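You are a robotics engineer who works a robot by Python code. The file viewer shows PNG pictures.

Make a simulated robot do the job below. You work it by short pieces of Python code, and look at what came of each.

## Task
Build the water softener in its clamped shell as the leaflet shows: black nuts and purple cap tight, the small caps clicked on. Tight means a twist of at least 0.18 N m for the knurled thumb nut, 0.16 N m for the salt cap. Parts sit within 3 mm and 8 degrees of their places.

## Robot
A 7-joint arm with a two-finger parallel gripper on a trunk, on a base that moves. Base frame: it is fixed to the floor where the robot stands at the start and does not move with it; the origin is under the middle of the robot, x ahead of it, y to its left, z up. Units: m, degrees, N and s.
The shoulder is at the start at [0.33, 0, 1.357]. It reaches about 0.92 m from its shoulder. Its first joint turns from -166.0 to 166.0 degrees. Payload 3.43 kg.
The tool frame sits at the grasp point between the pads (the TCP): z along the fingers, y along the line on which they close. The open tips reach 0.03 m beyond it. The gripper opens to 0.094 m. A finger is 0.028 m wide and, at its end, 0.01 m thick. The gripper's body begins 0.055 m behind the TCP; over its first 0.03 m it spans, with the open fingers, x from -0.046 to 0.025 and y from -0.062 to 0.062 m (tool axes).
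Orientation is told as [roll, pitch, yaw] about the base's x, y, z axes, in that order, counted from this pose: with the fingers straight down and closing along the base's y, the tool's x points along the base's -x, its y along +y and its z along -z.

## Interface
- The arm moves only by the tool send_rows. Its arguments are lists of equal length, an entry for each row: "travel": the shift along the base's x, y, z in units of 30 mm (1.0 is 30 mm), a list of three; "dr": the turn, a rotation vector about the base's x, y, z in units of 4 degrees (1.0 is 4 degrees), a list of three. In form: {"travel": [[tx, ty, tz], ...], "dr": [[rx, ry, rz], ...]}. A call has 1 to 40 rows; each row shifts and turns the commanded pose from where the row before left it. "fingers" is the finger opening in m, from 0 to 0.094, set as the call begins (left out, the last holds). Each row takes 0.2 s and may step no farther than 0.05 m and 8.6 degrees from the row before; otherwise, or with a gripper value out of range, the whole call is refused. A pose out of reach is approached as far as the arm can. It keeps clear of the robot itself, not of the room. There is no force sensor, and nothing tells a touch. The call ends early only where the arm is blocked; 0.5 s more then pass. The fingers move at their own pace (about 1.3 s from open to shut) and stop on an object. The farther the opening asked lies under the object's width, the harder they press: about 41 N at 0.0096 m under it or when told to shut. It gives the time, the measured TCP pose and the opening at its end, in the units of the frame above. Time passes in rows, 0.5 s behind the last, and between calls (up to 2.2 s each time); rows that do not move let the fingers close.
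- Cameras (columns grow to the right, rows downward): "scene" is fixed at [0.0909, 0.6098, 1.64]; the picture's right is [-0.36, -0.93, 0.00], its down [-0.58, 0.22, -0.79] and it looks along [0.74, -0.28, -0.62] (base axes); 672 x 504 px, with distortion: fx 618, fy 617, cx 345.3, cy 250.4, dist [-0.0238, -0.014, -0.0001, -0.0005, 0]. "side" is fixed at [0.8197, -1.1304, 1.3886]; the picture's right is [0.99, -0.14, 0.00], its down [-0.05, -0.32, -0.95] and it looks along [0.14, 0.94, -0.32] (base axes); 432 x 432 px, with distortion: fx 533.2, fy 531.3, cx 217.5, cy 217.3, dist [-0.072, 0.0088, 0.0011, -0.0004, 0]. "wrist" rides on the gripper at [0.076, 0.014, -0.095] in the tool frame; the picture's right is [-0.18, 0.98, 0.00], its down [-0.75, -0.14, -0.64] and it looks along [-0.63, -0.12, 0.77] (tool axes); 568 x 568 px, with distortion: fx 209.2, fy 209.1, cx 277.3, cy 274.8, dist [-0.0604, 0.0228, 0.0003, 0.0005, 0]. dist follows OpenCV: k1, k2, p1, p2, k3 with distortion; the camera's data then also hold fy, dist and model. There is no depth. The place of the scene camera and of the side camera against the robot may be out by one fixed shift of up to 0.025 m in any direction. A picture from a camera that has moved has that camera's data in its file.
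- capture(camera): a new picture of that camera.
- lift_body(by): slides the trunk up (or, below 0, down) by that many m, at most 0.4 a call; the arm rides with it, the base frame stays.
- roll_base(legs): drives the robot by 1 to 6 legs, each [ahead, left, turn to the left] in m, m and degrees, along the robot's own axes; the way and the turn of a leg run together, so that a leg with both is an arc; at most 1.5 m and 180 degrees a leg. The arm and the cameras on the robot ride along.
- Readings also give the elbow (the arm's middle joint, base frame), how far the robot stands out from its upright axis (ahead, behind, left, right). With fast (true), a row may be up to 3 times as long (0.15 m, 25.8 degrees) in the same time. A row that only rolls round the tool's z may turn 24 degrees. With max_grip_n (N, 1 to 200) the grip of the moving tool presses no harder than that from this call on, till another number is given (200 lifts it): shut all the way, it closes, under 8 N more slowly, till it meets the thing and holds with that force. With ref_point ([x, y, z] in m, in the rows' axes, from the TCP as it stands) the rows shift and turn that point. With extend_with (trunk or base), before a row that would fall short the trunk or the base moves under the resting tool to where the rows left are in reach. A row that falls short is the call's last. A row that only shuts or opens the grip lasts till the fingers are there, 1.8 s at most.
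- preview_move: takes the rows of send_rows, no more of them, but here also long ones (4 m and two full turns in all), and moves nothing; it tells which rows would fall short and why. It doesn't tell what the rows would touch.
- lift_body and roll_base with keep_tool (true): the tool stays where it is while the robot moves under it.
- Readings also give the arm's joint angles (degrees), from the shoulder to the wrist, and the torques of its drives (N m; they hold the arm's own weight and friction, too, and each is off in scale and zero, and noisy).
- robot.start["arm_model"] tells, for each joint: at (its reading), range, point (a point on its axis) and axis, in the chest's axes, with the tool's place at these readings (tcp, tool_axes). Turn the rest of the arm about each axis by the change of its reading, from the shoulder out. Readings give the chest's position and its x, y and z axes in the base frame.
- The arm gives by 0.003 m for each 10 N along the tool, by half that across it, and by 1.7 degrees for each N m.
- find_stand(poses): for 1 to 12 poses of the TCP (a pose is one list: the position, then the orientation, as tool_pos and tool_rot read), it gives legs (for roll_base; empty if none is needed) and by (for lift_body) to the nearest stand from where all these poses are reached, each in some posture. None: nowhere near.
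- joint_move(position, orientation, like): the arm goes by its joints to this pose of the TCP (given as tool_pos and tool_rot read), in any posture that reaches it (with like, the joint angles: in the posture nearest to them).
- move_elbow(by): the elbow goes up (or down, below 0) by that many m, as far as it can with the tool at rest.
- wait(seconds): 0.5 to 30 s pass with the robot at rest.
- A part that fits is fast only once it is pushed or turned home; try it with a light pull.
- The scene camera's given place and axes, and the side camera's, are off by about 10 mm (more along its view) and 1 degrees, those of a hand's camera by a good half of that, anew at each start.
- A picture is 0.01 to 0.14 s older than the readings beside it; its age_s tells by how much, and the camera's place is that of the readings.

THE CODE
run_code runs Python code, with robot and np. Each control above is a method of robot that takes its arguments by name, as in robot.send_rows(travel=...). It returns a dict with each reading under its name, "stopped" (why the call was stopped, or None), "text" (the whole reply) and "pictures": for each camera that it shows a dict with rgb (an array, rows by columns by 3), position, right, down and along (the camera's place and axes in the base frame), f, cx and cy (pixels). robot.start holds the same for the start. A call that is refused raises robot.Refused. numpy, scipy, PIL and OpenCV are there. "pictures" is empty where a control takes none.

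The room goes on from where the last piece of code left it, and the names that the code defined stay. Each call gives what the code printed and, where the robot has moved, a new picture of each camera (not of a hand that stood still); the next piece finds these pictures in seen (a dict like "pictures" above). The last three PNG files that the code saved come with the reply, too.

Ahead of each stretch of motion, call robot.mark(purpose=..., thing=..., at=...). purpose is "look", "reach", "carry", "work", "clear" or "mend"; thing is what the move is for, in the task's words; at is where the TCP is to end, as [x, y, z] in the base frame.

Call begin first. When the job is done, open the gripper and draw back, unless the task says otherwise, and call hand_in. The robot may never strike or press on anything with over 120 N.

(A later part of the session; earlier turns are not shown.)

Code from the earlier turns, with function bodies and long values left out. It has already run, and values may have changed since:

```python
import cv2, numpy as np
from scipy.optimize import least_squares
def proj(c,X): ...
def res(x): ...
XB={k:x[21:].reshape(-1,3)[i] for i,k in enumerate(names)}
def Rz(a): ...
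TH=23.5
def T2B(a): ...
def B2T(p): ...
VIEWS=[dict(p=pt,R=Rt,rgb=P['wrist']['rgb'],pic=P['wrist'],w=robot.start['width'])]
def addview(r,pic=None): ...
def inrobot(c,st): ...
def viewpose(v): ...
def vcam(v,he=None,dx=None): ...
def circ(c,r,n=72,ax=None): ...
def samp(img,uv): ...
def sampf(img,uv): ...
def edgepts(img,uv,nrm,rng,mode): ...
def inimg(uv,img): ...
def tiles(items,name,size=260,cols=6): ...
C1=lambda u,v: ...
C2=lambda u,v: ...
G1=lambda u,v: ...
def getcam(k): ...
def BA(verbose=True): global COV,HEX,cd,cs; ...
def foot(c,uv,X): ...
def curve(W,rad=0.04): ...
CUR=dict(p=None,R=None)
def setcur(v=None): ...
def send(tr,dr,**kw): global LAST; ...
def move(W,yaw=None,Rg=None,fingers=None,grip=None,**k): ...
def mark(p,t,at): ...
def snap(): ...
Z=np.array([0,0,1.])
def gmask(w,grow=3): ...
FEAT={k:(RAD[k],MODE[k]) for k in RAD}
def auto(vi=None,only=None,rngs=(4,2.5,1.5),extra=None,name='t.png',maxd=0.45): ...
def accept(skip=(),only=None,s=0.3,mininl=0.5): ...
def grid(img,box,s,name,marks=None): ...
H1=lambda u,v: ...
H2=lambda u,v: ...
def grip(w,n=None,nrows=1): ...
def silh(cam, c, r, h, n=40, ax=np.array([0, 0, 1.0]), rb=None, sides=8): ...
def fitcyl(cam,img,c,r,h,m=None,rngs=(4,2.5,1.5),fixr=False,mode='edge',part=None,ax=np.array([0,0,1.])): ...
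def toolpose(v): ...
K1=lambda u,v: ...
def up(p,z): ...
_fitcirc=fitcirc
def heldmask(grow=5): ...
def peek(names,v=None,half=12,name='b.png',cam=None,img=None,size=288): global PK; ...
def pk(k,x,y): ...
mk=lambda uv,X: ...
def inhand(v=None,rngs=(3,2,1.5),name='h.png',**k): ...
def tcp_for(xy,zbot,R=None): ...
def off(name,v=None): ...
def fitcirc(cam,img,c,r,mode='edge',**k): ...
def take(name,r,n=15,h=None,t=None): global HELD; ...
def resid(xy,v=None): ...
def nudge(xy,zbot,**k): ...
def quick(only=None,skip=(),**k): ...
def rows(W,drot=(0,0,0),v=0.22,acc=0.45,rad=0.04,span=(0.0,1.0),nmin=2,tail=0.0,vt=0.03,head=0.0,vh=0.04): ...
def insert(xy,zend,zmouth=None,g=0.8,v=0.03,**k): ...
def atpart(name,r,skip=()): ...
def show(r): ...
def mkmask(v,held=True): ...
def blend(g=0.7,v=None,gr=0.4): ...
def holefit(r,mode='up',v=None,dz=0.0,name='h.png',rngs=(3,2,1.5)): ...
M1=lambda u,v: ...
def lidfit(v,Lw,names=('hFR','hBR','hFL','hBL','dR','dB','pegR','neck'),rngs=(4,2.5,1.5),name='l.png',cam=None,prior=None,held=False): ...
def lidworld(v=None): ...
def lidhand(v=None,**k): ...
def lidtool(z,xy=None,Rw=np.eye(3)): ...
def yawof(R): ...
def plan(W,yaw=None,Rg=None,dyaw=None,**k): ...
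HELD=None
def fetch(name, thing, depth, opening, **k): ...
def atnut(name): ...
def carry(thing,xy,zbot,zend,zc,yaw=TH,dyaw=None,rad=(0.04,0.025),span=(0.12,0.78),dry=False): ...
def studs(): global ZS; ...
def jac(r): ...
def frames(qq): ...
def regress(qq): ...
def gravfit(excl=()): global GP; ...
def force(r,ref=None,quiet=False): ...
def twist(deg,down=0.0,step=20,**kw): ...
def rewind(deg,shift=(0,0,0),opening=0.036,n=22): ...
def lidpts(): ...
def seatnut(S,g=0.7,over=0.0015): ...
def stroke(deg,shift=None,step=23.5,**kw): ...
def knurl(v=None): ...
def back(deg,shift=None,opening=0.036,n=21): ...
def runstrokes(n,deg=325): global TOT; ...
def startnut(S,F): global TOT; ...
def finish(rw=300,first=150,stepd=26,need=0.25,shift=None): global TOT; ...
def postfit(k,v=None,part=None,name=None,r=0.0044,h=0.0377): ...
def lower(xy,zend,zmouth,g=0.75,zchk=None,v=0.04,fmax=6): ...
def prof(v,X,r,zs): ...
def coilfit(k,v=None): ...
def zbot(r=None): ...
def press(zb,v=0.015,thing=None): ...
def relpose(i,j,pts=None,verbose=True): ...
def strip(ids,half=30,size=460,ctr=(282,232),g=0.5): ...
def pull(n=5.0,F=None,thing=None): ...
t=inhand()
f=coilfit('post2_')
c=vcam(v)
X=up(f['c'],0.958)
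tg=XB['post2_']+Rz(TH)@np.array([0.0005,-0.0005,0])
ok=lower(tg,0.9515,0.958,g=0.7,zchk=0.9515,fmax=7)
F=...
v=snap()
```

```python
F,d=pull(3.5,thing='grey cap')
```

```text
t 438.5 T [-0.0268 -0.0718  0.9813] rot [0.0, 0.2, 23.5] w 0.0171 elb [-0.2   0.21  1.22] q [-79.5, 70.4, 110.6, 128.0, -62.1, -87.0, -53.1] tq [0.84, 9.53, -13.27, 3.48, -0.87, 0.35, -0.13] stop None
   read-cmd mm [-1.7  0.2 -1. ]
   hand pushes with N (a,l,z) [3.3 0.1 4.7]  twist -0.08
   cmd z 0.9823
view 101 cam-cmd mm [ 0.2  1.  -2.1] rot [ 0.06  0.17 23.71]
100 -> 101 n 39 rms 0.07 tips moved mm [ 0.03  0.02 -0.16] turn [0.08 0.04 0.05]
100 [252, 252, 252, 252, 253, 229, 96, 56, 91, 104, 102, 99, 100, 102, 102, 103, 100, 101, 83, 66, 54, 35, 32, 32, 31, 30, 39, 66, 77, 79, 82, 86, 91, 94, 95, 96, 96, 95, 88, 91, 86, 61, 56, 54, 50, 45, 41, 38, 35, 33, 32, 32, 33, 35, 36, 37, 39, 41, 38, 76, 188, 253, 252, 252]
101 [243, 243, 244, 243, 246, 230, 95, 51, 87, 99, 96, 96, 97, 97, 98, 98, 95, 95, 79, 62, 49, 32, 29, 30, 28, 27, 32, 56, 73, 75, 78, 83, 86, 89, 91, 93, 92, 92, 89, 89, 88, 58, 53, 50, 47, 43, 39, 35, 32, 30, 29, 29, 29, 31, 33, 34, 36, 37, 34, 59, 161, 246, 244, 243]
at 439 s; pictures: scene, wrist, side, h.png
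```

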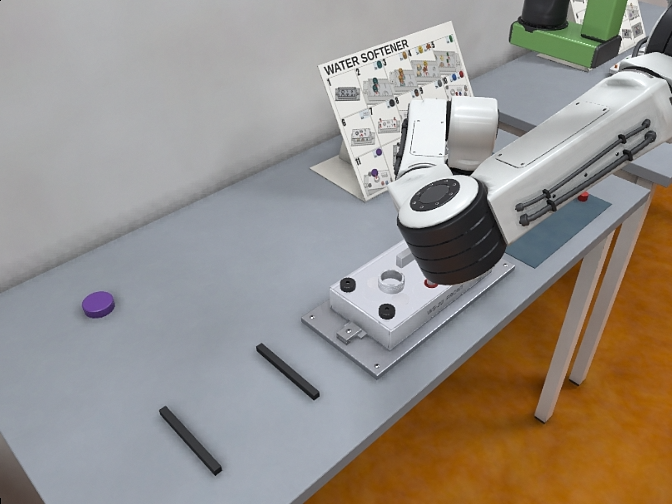

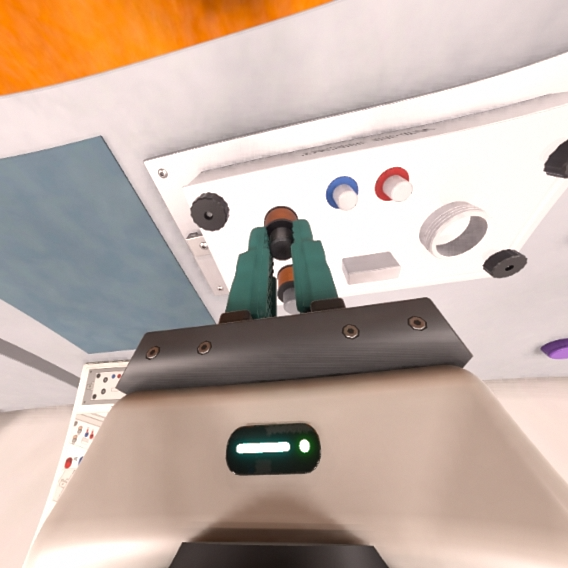

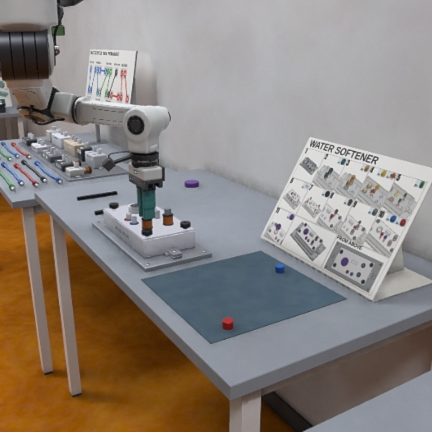

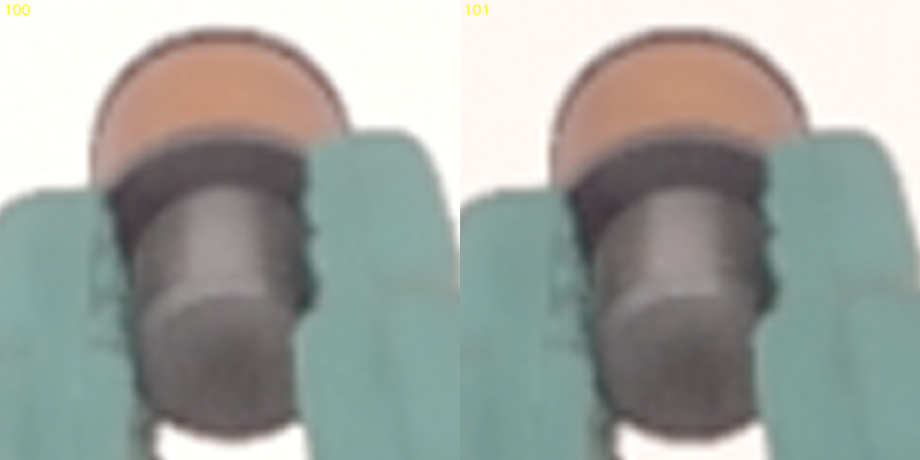

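```python
i=len(VIEWS)-1
r=move([CUR['p']+Rz(TH)@np.array([-0.0006,0,0.0008])],v=0.01,acc=0.05); force(r)
snap(); d=relpose(i,len(VIEWS)-1); strip([i,len(VIEWS)-1])
```

```text
t 439.0 T [-0.0269 -0.0717  0.9813] rot [0.0, 0.2, 23.5] w 0.0171 elb [-0.2   0.21  1.22] q [-79.6, 70.4, 110.6, 128.0, -62.1, -86.9, -53.0] tq [-0.72, 9.83, -13.01, 3.42, -1.05, -0.05, -0.1] stop None
   read-cmd mm [-1.2  0.5 -1.8]
   hand pushes with N (a,l,z) [1.7 1.5 5.6]  twist -0.05
view 102 cam-cmd mm [ 0.7  1.2 -2.9] rot [-0.01  0.12 23.71]
101 -> 102 n 39 rms 0.10 tips moved mm [-0.03  0.02  0.01] turn [-0.08  0.05 -0.03]
101 [243, 243, 244, 243, 246, 230, 95, 51, 87, 99, 96, 96, 97, 97, 98, 98, 95, 95, 79, 62, 49, 32, 29, 30, 28, 27, 32, 56, 73, 75, 78, 83, 86, 89, 91, 93, 92, 92, 89, 89, 88, 58, 53, 50, 47, 43, 39, 35, 32, 30, 29, 29, 29, 31, 33, 34, 36, 37, 34, 59, 161, 246, 244, 243]
102 [248, 248, 248, 249, 250, 238, 98, 55, 89, 102, 99, 97, 98, 98, 99, 100, 97, 97, 82, 64, 51, 34, 31, 32, 31, 28, 34, 57, 73, 76, 80, 84, 89, 91, 94, 98, 96, 94, 90, 90, 90, 59, 54, 52, 49, 44, 40, 35, 34, 32, 31, 32, 31, 34, 35, 36, 37, 38, 36, 59, 165, 250, 249, 249]
at 439 s; pictures: scene, wrist, side, h.png
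```

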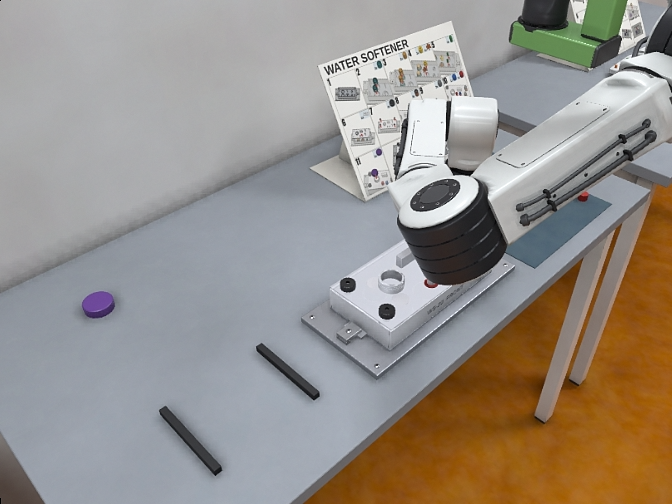

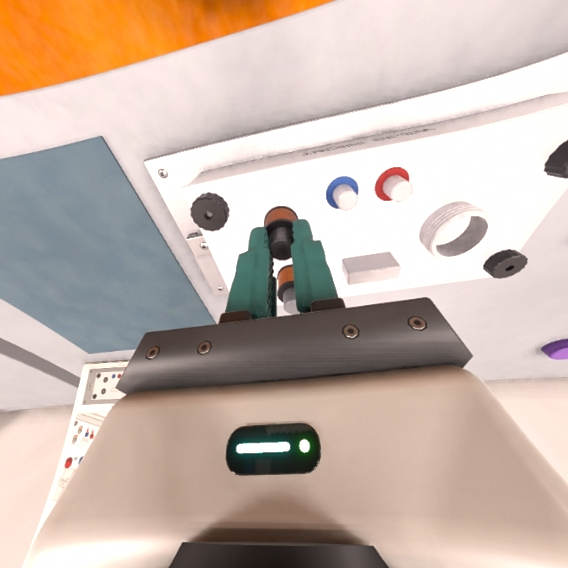

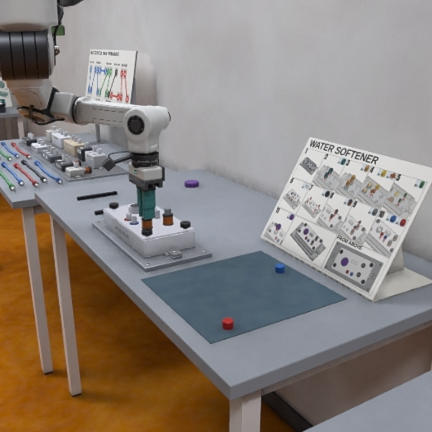

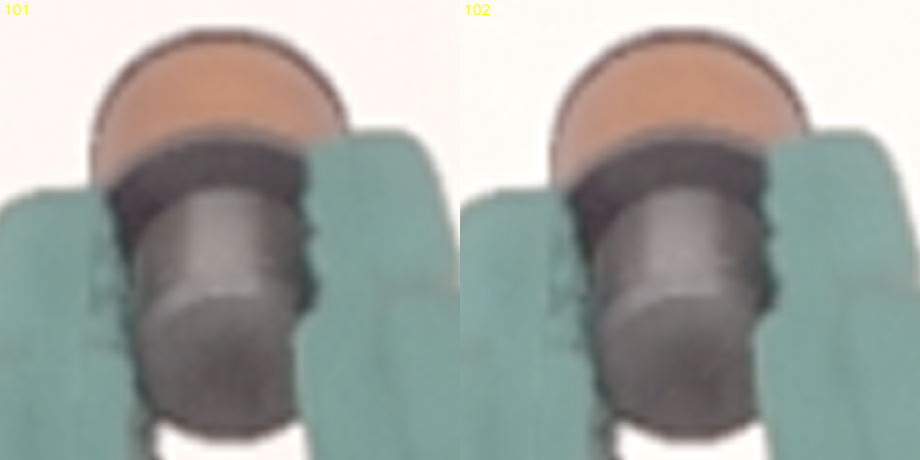

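```python
print(np.round(B2T(XB['blue']),4),np.round(B2T(XB['red']),4))
v=fetch('blue','blue cap',0.0112,0.034,rel=0.034,relthing='grey cap',zc=1.015,yaw=TH)
print(LAST['joint angles'])
atpart('blue',0.0105)
```

```text
[ 0.1784 -0.3499  0.8757] [-0.058  -0.498   0.8757]
t 440.2 T [-0.0261 -0.0719  0.9838] rot [-0.1, 0.1, 23.5] w 0.0341 elb [-0.2   0.21  1.22] q [-79.6, 70.5, 110.4, 128.2, -62.3, -87.0, -53.1] tq [0.34, 9.51, -10.89, 3.07, -1.1, -0.11, -0.18] stop None
   read-cmd mm [-0.4  0.7  0.7]
t 444.5 T [ 0.1793 -0.3501  0.8939] rot [-0.1, 0.1, 23.5] w 0.0341 elb [ 0.02 -0.07  1.17] q [-17.0, 60.0, 89.9, 69.8, -61.6, -80.2, -55.5] tq [0.75, 14.24, -12.72, 3.17, -1.07, 0.04, -0.03] stop None
   read-cmd mm [ 0.9  0.1 -0.6]
view 103 cam-cmd mm [ 0.5 -0.6  0.5] rot [-0.04  0.07 23.68]
[-17.0, 60.0, 89.9, 69.8, -61.6, -80.2, -55.5]
blue r10.6 d[ 0.6 -0.8] i0.81; 
true-cmd T mm [-0.14 -0.32  0.19] dx [-0.5  0.3 -0.3  0.1  0.1  0. ]
map in tool [-0.09  0.07 18.81]
outline in tool [-0.65  0.19 18.8 ] r 10.14 inl 0.80
at 444 s; pictures: scene, wrist, side, t.png, h.png
```

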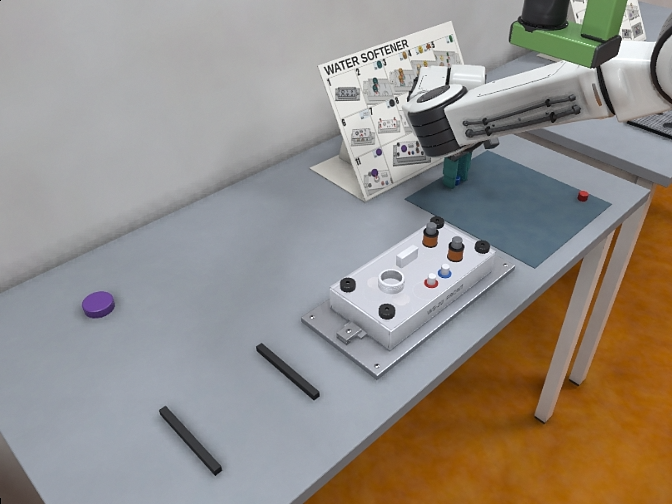

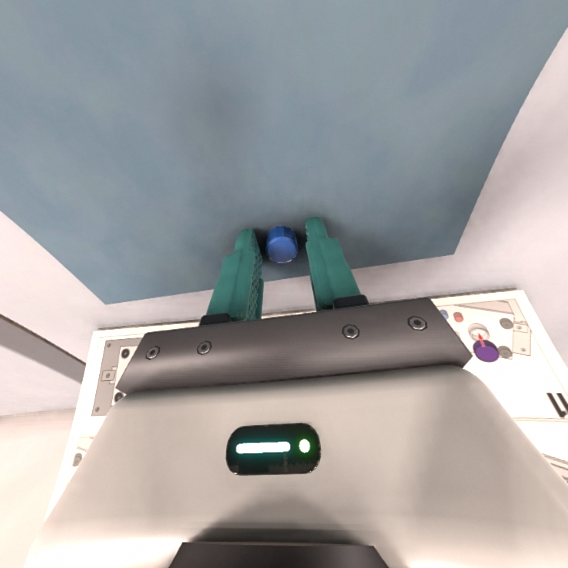

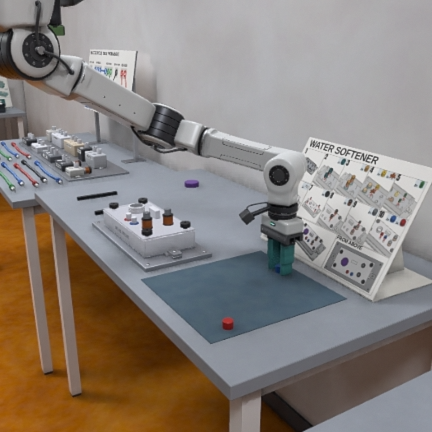

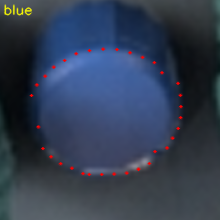

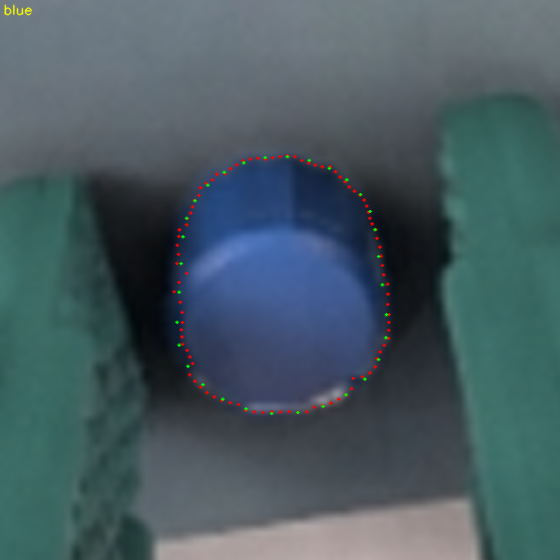

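```python
def capfit(v,c0,r,h,m):
    cam=vcam(v); c=np.array(c0,float); img=v['rgb']; ax=-toolpose(v)[1][:,2]
    for rng in (3,2,1.5):
        X=silh(cam,c,r,h,ax=ax); uv=proj(cam,X); t=np.roll(uv,-1,0)-np.roll(uv,1,0); nr=np.c_[t[:,1],-t[:,0]]; nr/=np.linalg.norm(nr,axis=1,keepdims=True)
        nr*=np.sign(((uv-uv.mean(0))*nr).sum(1))[:,None]
        e,sc=edgepts(img,uv,nr,rng,'edge'); ok=(sc>0.15*np.percentile(sc,75))&(sc>0)&(m[uv[:,1].round().astype(int),uv[:,0].round().astype(int)]==0)
        f=lambda x:((proj(cam,silh(cam,np.array([x[0],x[1],c[2]]),r,x[2],ax=ax))-e)*nr).sum(1)[ok]
        s=least_squares(f,[c[0],c[1],h],loss='cauchy',f_scale=0.3,x_scale=1e-3); c[:2]=s.x[:2]; h=s.x[2]
    p,R=toolpose(v); print('r',r,'-> in tool',np.round(R.T@(c-p)*1000,2),'h %.2f'%(h*1000),'inl %.2f'%(np.abs(s.fun)<0.5).mean())
for rr in (0.0102,0.0105,0.0108): capfit(VIEWS[-1],XB['blue'],rr,0.015,gmask(VIEWS[-1]['w'],5))
take('blue',0.0105,n=41,h=0.0153,t=[-0.0004,0.0,0.0190]); HELD['t'][1]=0.0003
v=snap(); t=inhand(name=None); HELD['t'][0]=t[0]
tg=XB['pegB_']+Rz(TH)@np.array([-0.0003,0.0003,0])
carry('blue cap',tg,0.948,0.924,0.987,dyaw=-90,span=(0.15,0.78))
v=snap(); print(LAST['joint angles']); force(LAST)
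t=inhand()
off('pegB_'); c=vcam(v)
it=[]
for k in ['pegB_','pegR_']:
    X=XB[k]; it.append((k,v['rgb'],proj(c,X-Z*0.006)[0],28,[proj(c,circ(up(X,0.9203),0.012,40)),proj(c,circ(X,0.0068,24)),proj(c,circ(up(X,0.9203),0.0068,24))])); it.append((k,v['rgb'],proj(c,X-Z*0.006)[0],28,[]))
tiles(it,'b.png',size=480,cols=2)
```

```text
r 0.0102 -> in tool [-0.56  0.17 18.8 ] h 15.67 inl 0.86
r 0.0105 -> in tool [-0.2   0.06 18.81] h 14.34 inl 0.90
r 0.0108 -> in tool [ 0.12 -0.01 18.81] h 13.06 inl 0.84
t 445.4 T [ 0.1795 -0.3502  0.8944] rot [-0.1, 0.0, 23.0] w 0.0196 elb [ 0.02 -0.07  1.17] q [-17.0, 60.1, 89.9, 69.8, -61.6, -80.2, -55.0] tq [0.35, 14.1, -12.47, 3.11, -1.17, -0.03, -0.04] stop None
   read-cmd mm [ 1.1  0.1 -0.1]
{'t': array([-0.0004, -0.0001,  0.019 ]), 'r': 0.0105, 'h': 0.0153}
view 104 cam-cmd mm [-0.  -1.2  0.6] rot [-0.02  0.07 23.08]
in hand [ 0.22  0.38 19.  ] r 9.81 inl 0.89
t 450.1 T [-0.0398 -0.0228  0.9816] rot [-0.1, -0.4, -66.8] w 0.0196 elb [-0.23  0.23  1.28] q [-84.7, 80.3, 116.2, 127.6, -66.1, -75.7, 41.8] tq [0.44, 9.95, -11.22, 2.74, -1.05, 0.09, -0.08] stop None
   read-cmd mm [ 0.5  1.5 -0.7]
view 105 cam-cmd mm [-0.8  1.1 -1.7] rot [ -0.11  -0.32 -66.37]
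[-84.7, 80.3, 116.2, 127.6, -66.1, -75.7, 41.8]
   hand pushes with N (a,l,z) [ 0.5 -0.2 -0.1]  twist -0.03
in hand [-0.01  0.53 19.  ] r 10.04 inl 0.98
part bottom - pegB_ mm [-0.69  1.49  9.51]
at 450 s; pictures: scene, wrist, side, h.png, b.png
```

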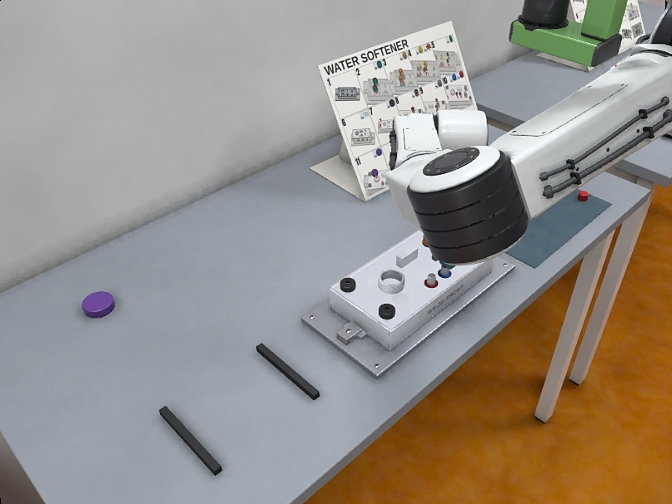

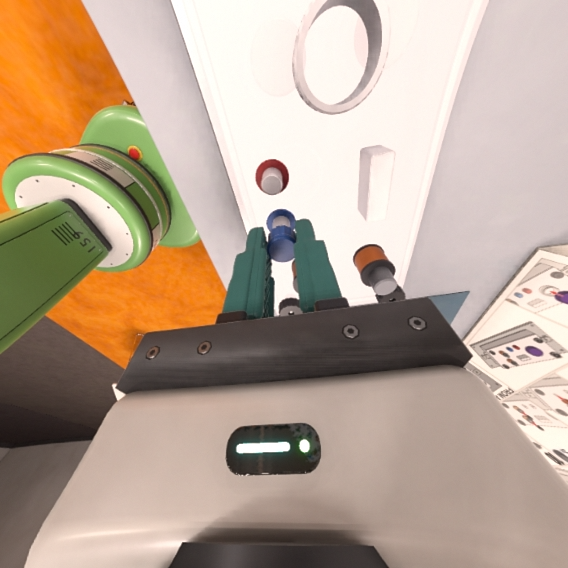

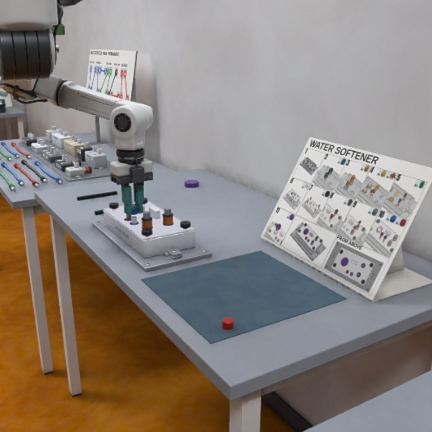

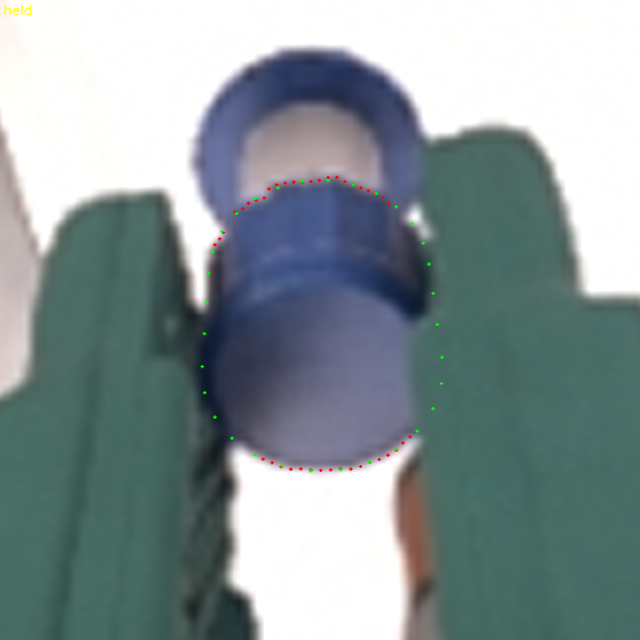

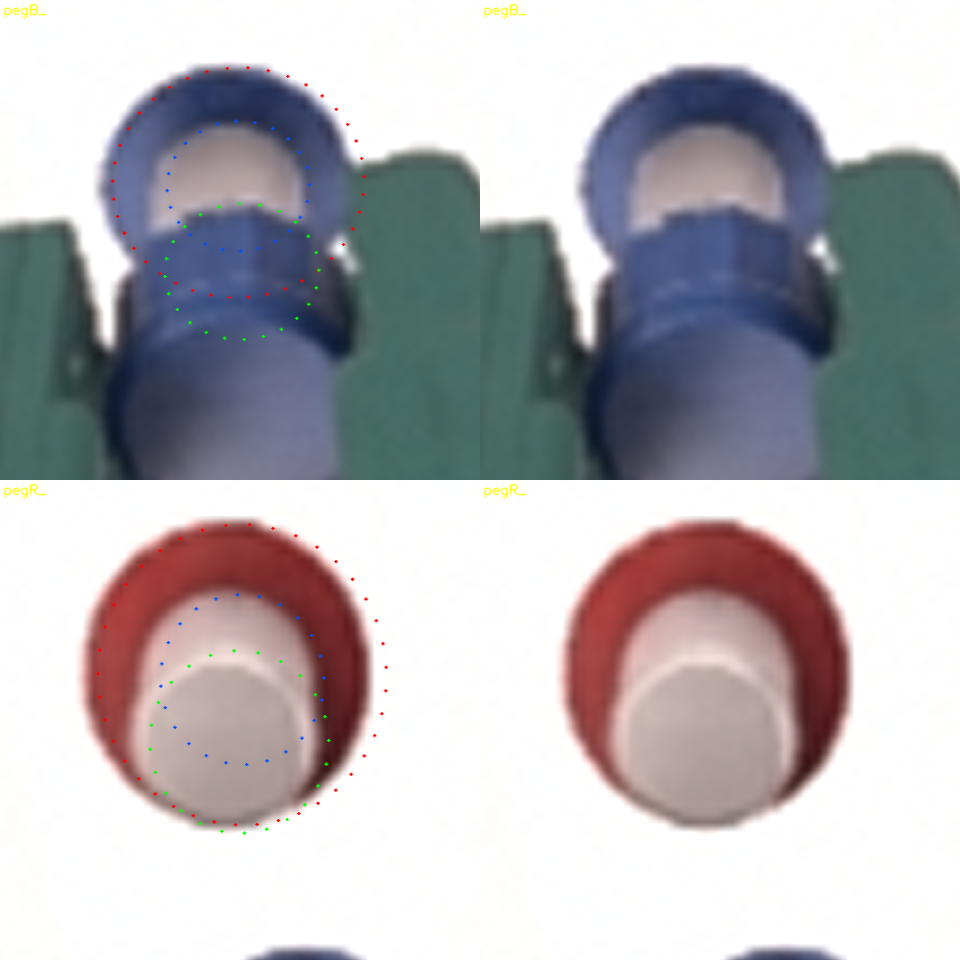

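```python
HELD['t'][:2]=[0.0002,0.0004]
def ringfit(k,v=None,r=0.012):
    v=v or VIEWS[-1]; f=_fitcirc(vcam(v),v['rgb'],XB[k],r,'up',rngs=(3,2,1.5),mask=mkmask(v))
    print(k,'seen - map',np.round((f['c']-XB[k])@Rz(TH)*1000,2)[:2],'r %.2f inl %.2f n %d'%(f['r']*1000,f['inl'],len(f['e']))); return f
fb=ringfit('dB_'); fr=ringfit('dR_'); fn=ringfit('neck_',r=0.0178)
v=VIEWS[-1]; c=vcam(v)
f=fitcyl(c,v['rgb'],XB['pegR_'],0.0068,0.0165,None,rngs=(3,2,1.5)); print('pegR',np.round((f['c']-XB['pegR_'])@Rz(TH)*1000,2),f['r'],f['inl'])
f=fitcyl(c,v['rgb'],XB['pegB_'],0.0068,0.0165,gmask(v['w'],4)|heldmask(4),rngs=(3,2,1.5)); print('pegB',np.round((f['c']-XB['pegB_'])@Rz(TH)*1000,2),f['r'],f['inl'])
off('dB_')
tiles([('neck',v['rgb'],proj(c,XB['neck_'])[0],70,[fn['e'],proj(c,circ(XB['neck_'],0.0215,60))])],'a.png',size=700)
```

```text
dB_ seen - map [-1.24  0.64] r 11.93 inl 0.50 n 36
dR_ seen - map [-1.4   0.32] r 12.02 inl 0.96 n 72
neck_ seen - map [-1.05  0.97] r 18.02 inl 0.49 n 35
pegR [-1.17  0.39  0.  ] 0.00695390221737543 0.946236559139785
pegB [-1.2  -0.72  0.  ] 0.007246707691818278 1.0
part bottom - dB_ mm [-0.78  1.78 25.88]
at 450 s; pictures: a.png
```

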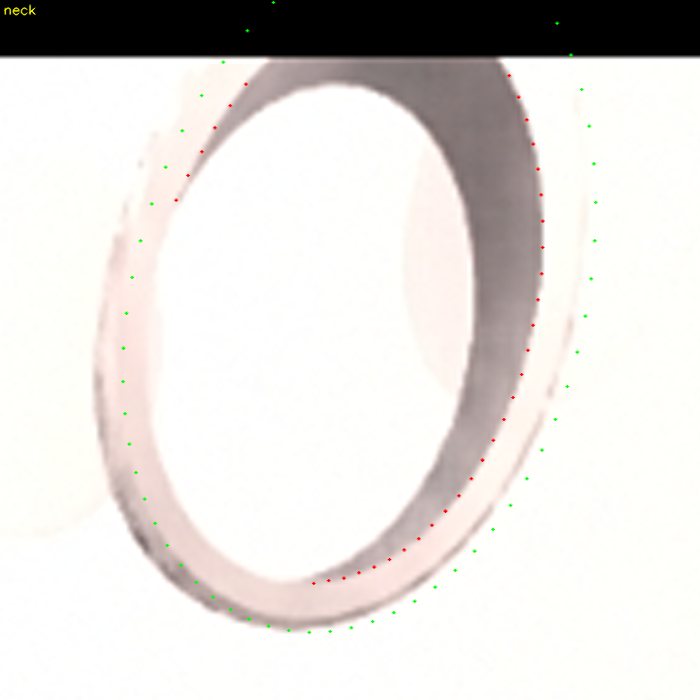

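```python
def clickon(tg,zmouth,zchk,zpress,thing,zseat,Fgoal=33,g=0.7):
    ok=lower(tg,zchk,zmouth,g=g,zchk=zchk,fmax=7); F,_=force(LAST,quiet=True); print('zbot',round(zbot(),4))
    if not ok: return None
    sh=np.clip(-F[:2]*0.00016,-0.0008,0.0008) if np.linalg.norm(F[:2])>2 else np.zeros(2); L=HELD['t'][2]+HELD['h']
    p=up(CUR['p']+np.r_[sh,0],zpress+L); mark('work',thing,up(p,zseat+L))
    r=move([p],v=0.02,acc=0.05); F,_=force(r); print('zbot',round(zbot(),4))
    if -F[2]<Fgoal-5 and not r['stopped']:
        sh=np.clip(-F[:2]*0.00012,-0.0008,0.0008) if np.linalg.norm(F[:2])>3 else np.zeros(2)
        r=move([CUR['p']+np.r_[sh,-min(0.008,(Fgoal+F[2])*0.00029)]],v=0.02,acc=0.05); F,_=force(r); print('zbot',round(zbot(),4))
    return F
tg=T2B(np.array([-0.0413,-0.0241,0.9368]))
print(np.round((tg-XB['dB_'])@Rz(TH)*1000,2))
F=clickon(tg,0.9368,0.9315,0.9150,'blue cap',0.924)
v=snap(); inhand(name=None); off('dB_'); ringfit('dR_'); strip([105,len(VIEWS)-1],g=0.8)
```

```text
[-1.26  0.26 16.43]
   hand pushes with N (a,l,z) [ 0.5 -0.2 -0.1]  twist -0.03
t 451.8 T [-0.0409 -0.0227  0.9655] rot [-0.1, -0.5, -66.6] w 0.0196 elb [-0.23  0.23  1.27] q [-84.5, 79.0, 117.9, 126.3, -64.2, -74.9, 42.0] tq [0.09, 10.41, -11.37, 3.1, -1.16, 0.01, -0.06] stop None
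   read-cmd mm [ 0.1  1.7 -0.3]
   hand pushes with N (a,l,z) [0.2 0.1 1.7]  twist -0.01
zbot 0.9312
t 453.3 T [-0.04   -0.0249  0.9618] rot [0.0, -0.2, -66.7] w 0.0196 elb [-0.23  0.23  1.27] q [-84.4, 78.4, 118.5, 125.8, -63.3, -74.6, 42.0] tq [1.18, 5.96, -0.28, 0.61, 0.39, 0.37, -0.05] stop None
   read-cmd mm [ 1.8  0.  12.5]
   hand pushes with N (a,l,z) [ -2.1  -4.3 -35.7]  twist 0.0
zbot 0.9275
view 106 cam-cmd mm [-0.9  0.1 11.2] rot [  0.04  -0.23 -66.54]
in hand [-0.04  0.61 19.  ] r 10.15 inl 0.98
part bottom - dB_ mm [-2.04  0.64  5.83]
dR_ seen - map [-2.1  -0.03] r 12.12 inl 0.86 n 66
105 [254, 255, 255, 254, 254, 255, 255, 255, 249, 118, 64, 66, 64, 62, 53, 66, 122, 129, 139, 146, 155, 163, 169, 172, 171, 144, 104, 98, 100, 100, 99, 100, 100, 106, 103, 98, 88, 97, 95, 91, 90, 91, 91, 92, 95, 98, 99, 98, 99, 104, 107, 109, 114, 118, 123, 127, 130, 131, 133, 135, 132, 135, 229, 255]
106 [123, 164, 229, 247, 246, 246, 246, 246, 246, 246, 246, 245, 245, 246, 245, 246, 245, 248, 252, 147, 76, 52, 40, 39, 38, 49, 82, 84, 84, 85, 86, 87, 88, 91, 88, 85, 78, 86, 85, 87, 87, 88, 87, 89, 90, 93, 93, 94, 94, 97, 101, 103, 106, 110, 115, 119, 121, 122, 125, 127, 127, 128, 204, 249]
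at 453 s; pictures: scene, wrist, side, h.png
```

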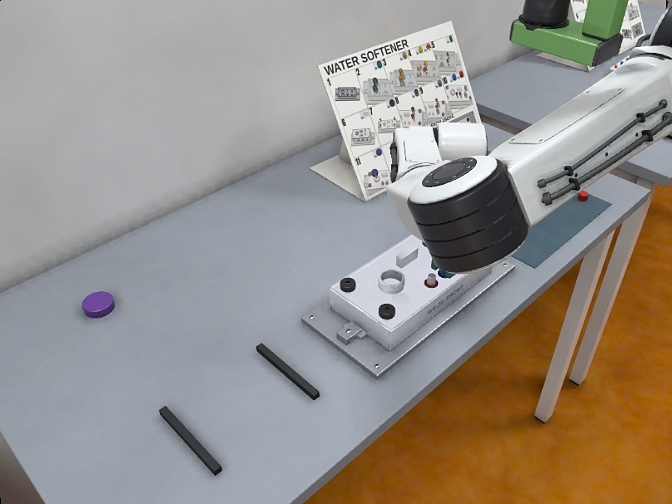

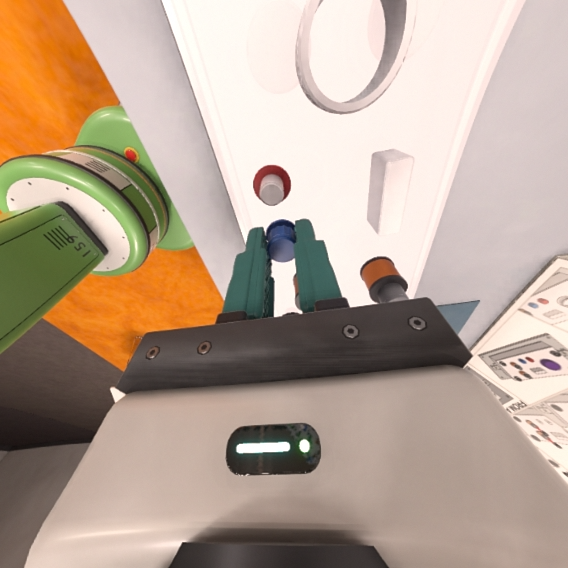

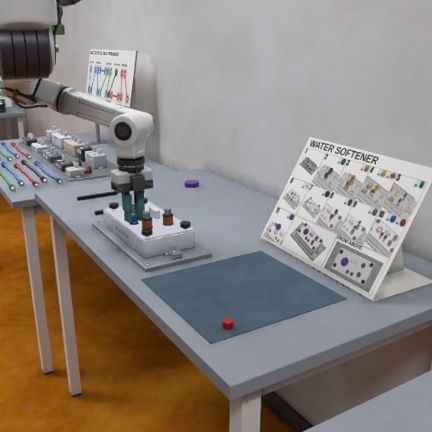

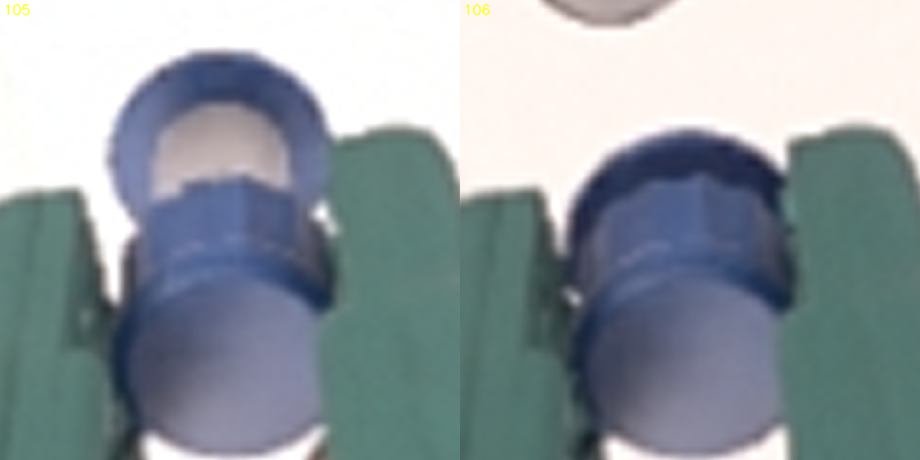

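```python
def pull(n=6.0,thing=None,stiff=0.00029,lat=0.00012):
    F=force(LAST,quiet=True)[0]
    sh=np.clip(-F[:2]*lat,-0.0007,0.0007) if np.linalg.norm(F[:2])>2.5 else np.zeros(2)
    p=CUR['p']+np.r_[sh,(-F[2]+n)*stiff+0.0002]
    if thing: mark('work',thing,p)
    i=len(VIEWS)-1; r=move([p],v=0.025,acc=0.08,tail=0.002,vt=0.01); F,_=force(r); print('   cmd z %.4f'%p[2])
    snap(); return F,i
LIDP=lambda:[XB[k] for k in ['hdA_','hdB_','hdC_','hdD_']]+[up(XB[k],0.9203) for k in ['hdA_','hdB_','hdC_','hdD_']]+[q for k,rr,zz in [('post1_',0.0138,0.9471),('post1_',0.0138,0.9203),('dR_',0.012,0.9203),('pegR_',0.007,0.9368),('neck_',0.0195,0.9384),('neck_',0.0178,0.9203)] for q in circ(up(XB[k],zz),rr,9)[:8]]
F,i=pull(6.0,'blue cap'); d=relpose(i,len(VIEWS)-1,pts=LIDP()); strip([i,len(VIEWS)-1],g=0.8)
```

```text
t 454.4 T [-0.0399 -0.025   0.9616] rot [-0.1, -0.2, -66.7] w 0.0196 elb [-0.23  0.23  1.26] q [-84.5, 78.6, 118.4, 125.9, -63.5, -74.6, 42.1] tq [-0.4, 10.88, -12.03, 3.28, -1.43, -0.05, -0.07] stop None
   read-cmd mm [ 1.9 -0.5  0. ]
   hand pushes with N (a,l,z) [-0.2  0.3  4.9]  twist -0.02
   cmd z 0.9616
view 107 cam-cmd mm [-1.  -0.5 -1.2] rot [ -0.08  -0.31 -66.55]
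106 -> 107 n 46 rms 0.25 tips moved mm [ 0.   -0.02 -0.18] turn [-0.08  0.15 -0.03]
106 [123, 164, 229, 247, 246, 246, 246, 246, 246, 246, 246, 245, 245, 246, 245, 246, 245, 248, 252, 147, 76, 52, 40, 39, 38, 49, 82, 84, 84, 85, 86, 87, 88, 91, 88, 85, 78, 86, 85, 87, 87, 88, 87, 89, 90, 93, 93, 94, 94, 97, 101, 103, 106, 110, 115, 119, 121, 122, 125, 127, 127, 128, 204, 249]
107 [132, 169, 234, 253, 253, 253, 253, 253, 253, 253, 253, 253, 253, 253, 254, 253, 253, 254, 255, 184, 93, 57, 43, 41, 40, 50, 81, 88, 88, 90, 91, 92, 94, 95, 102, 92, 82, 91, 92, 90, 89, 92, 91, 93, 95, 98, 99, 100, 100, 102, 105, 106, 110, 112, 118, 122, 125, 130, 132, 134, 134, 130, 161, 255]
at 454 s; pictures: scene, wrist, side, h.png
```

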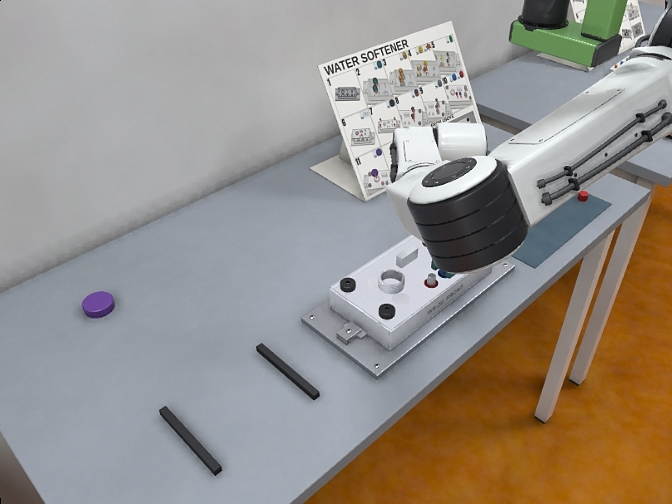

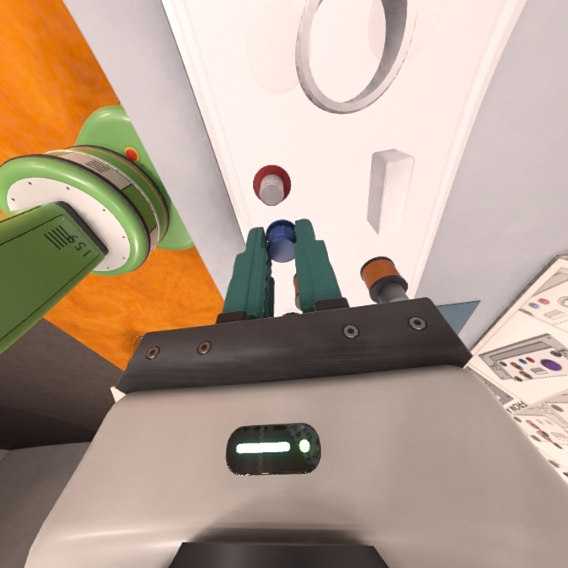

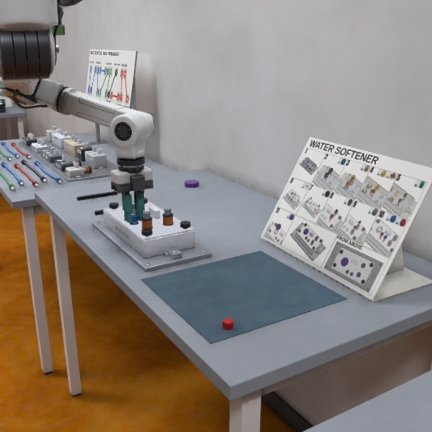

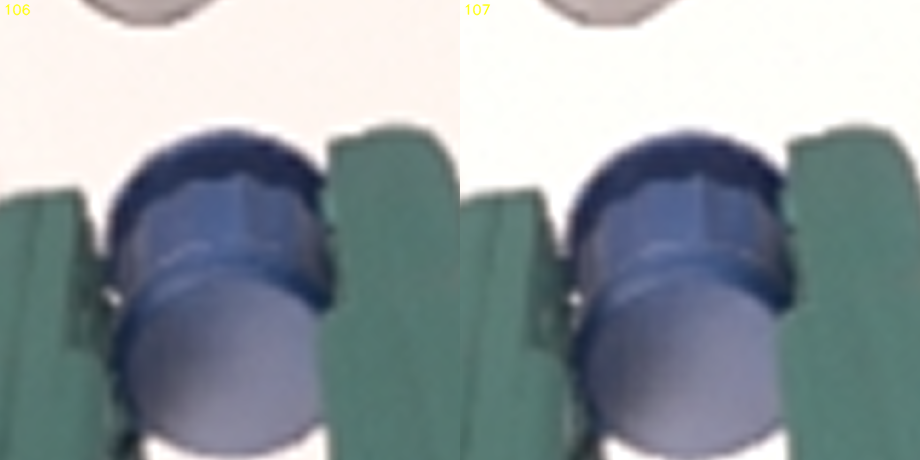

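```python
i=len(VIEWS)-1
r=move([CUR['p']+Z*0.0009],v=0.01,acc=0.05); F,_=force(r)
snap(); d=relpose(i,len(VIEWS)-1,pts=LIDP())
if d[2]<0.3 and F[2]>5:
    v=fetch('red','red cap',0.0112,0.036,rel=0.036,relthing='blue cap',zc=1.018,yaw=yawof(CUR['R']))
    print(LAST['joint angles'])
    FEAT['red']=(0.0105,'edge'); atpart('red',0.0102)
```

```text
t 454.9 T [-0.0399 -0.025   0.9616] rot [0.0, -0.4, -66.6] w 0.0196 elb [-0.23  0.23  1.26] q [-84.5, 78.5, 118.5, 125.9, -63.5, -74.6, 42.1] tq [-0.15, 11.52, -13.73, 3.59, -1.58, -0.11, -0.19] stop None
   read-cmd mm [ 1.9 -0.5 -0.9]
   hand pushes with N (a,l,z) [ 0.4  1.1 10.2]  twist -0.14
view 108 cam-cmd mm [-0.9 -1.3 -2.1] rot [ -0.2   -0.37 -66.53]
107 -> 108 n 45 rms 0.10 tips moved mm [ 0.01 -0.01 -0.02] turn [-0.03  0.    0.02]
t 455.7 T [-0.0406 -0.0243  0.9638] rot [-0.1, -0.2, -66.7] w 0.0359 elb [-0.23  0.23  1.27] q [-84.5, 78.7, 118.2, 126.0, -63.7, -74.7, 42.1] tq [0.0, 10.01, -10.93, 2.74, -1.19, 0.03, -0.05] stop None
   read-cmd mm [ 1.  -0.2  1.3]
t 460.5 T [-0.0572 -0.4988  0.8967] rot [-0.1, -0.2, -66.7] w 0.0359 elb [ 0.   -0.17  1.14] q [2.2, 54.5, 93.9, 90.0, -54.5, -86.4, -4.5] tq [0.05, 10.61, -11.7, 3.91, -1.01, 0.02, -0.01] stop None
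   read-cmd mm [ 1.1 -0.4  2.1]
view 109 cam-cmd mm [ 0.2 -0.2  1.9] rot [ -0.16  -0.3  -66.52]
[2.2, 54.5, 93.9, 90.0, -54.5, -86.4, -4.5]
red r9.1 d[ 0.1 -1.4] i1.00; 
true-cmd T mm [0.01 0.21 1.61] dx [-0.3  0.4 -0.3  0.1  0.1 -0. ]
map in tool [-0.59  0.06 20.2 ]
outline in tool [-0.08  0.15 20.19] r 9.39 inl 0.72
at 461 s; pictures: scene, wrist, side, t.png, h.png
```

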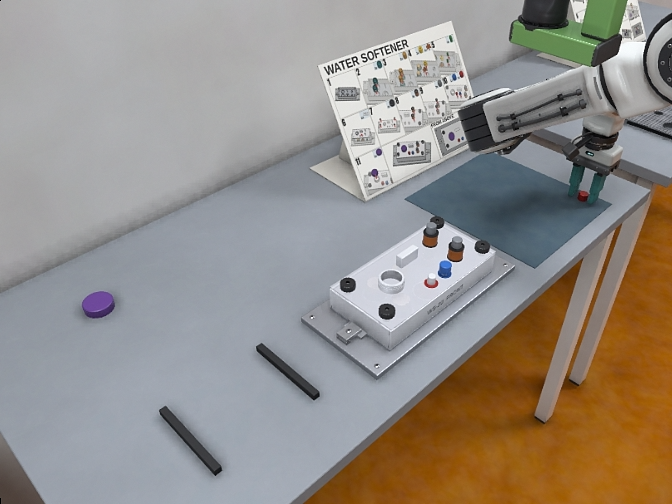

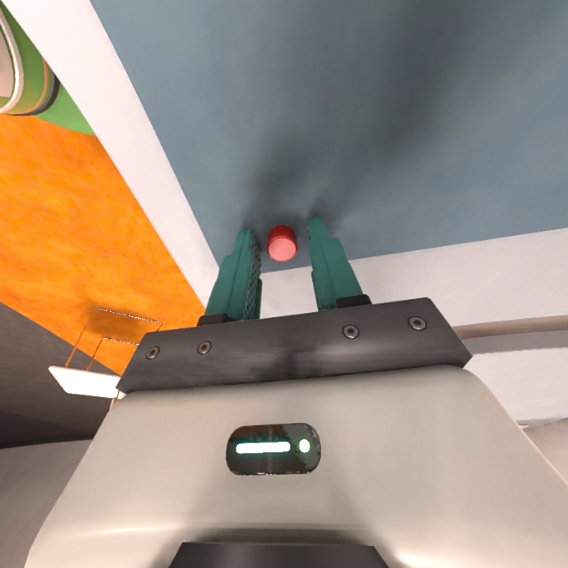

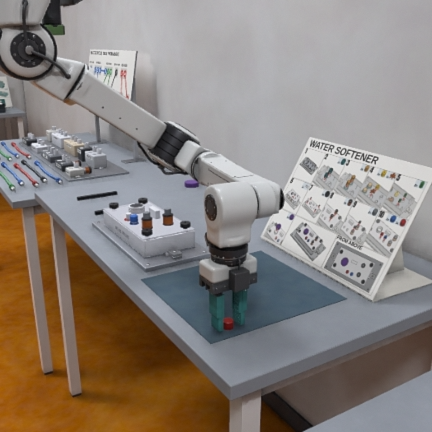

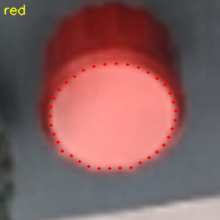

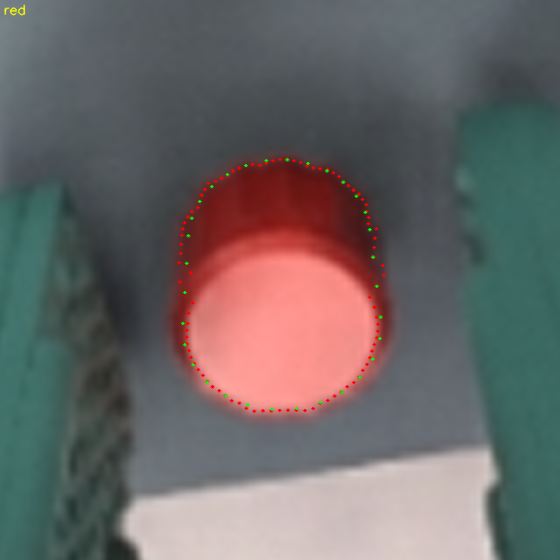

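```python
take('red',0.0105,n=41,h=0.0153,t=[-0.0005,0.0,0.0202]); HELD['t'][1]=0.0003
v=snap(); t=inhand(name='a.png'); HELD['t'][0]=t[0]
tg=T2B(np.array([-0.0408,0.0119,0.9368]))
carry('red cap',tg,0.947,0.926,0.987,yaw=yawof(CUR['R']))
v=snap(); print(LAST['joint angles']); force(LAST)
t=inhand(); HELD['t'][0]=t[0]+0.0002
off('dR_'); fr=ringfit('dR_'); fn=ringfit('neck_',r=0.0178); c=vcam(v)
X=up(fr['c'],0.9368)
tiles([('red',v['rgb'],proj(c,X-Z*0.006)[0],28,[fr['e'],proj(c,circ(X,0.0069,24)),proj(c,circ(up(X,0.9203),0.0069,24))]),('neck',v['rgb'],proj(c,XB['neck_'])[0],70,[fn['e']])],'b.png',size=520,cols=2)
```

```text
t 461.5 T [-0.057  -0.4988  0.8963] rot [-0.1, -0.2, -66.7] w 0.0196 elb [ 0.   -0.17  1.14] q [2.2, 54.5, 94.0, 89.9, -54.5, -86.4, -4.4] tq [0.81, 10.83, -12.48, 3.64, -1.2, 0.04, 0.01] stop None
   read-cmd mm [ 1.3 -0.4  1.7]
{'t': array([-0.0005, -0.0001,  0.0202]), 'r': 0.0105, 'h': 0.0153}
view 110 cam-cmd mm [ 0.4 -0.2  1.5] rot [ -0.17  -0.31 -66.53]
in hand [-0.4   0.27 20.2 ] r 9.82 inl 0.91
t 466.4 T [-0.0399  0.013   0.9833] rot [0.0, 0.1, -66.7] w 0.0199 elb [-0.26  0.24  1.29] q [-89.6, 81.5, 115.4, 125.4, -67.7, -75.0, 49.4] tq [0.5, 10.05, -11.31, 2.55, -1.1, 0.0, 0.02] stop None
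   read-cmd mm [0.9 1.1 0.8]
view 111 cam-cmd mm [-0.4  0.3  0.5] rot [  0.09   0.   -66.56]
[-89.6, 81.5, 115.4, 125.4, -67.7, -75.0, 49.4]
   hand pushes with N (a,l,z) [-0.1 -0.3 -0.7]  twist 0.07
in hand [-0.65  0.36 20.2 ] r 10.11 inl 0.79
part bottom - dR_ mm [-1.29  0.35 27.14]
dR_ seen - map [-2.34 -0.97] r 12.04 inl 0.50 n 36
neck_ seen - map [-1.73 -0.05] r 18.15 inl 0.62 n 45
at 466 s; pictures: scene, wrist, side, a.png, h.png, b.png
```

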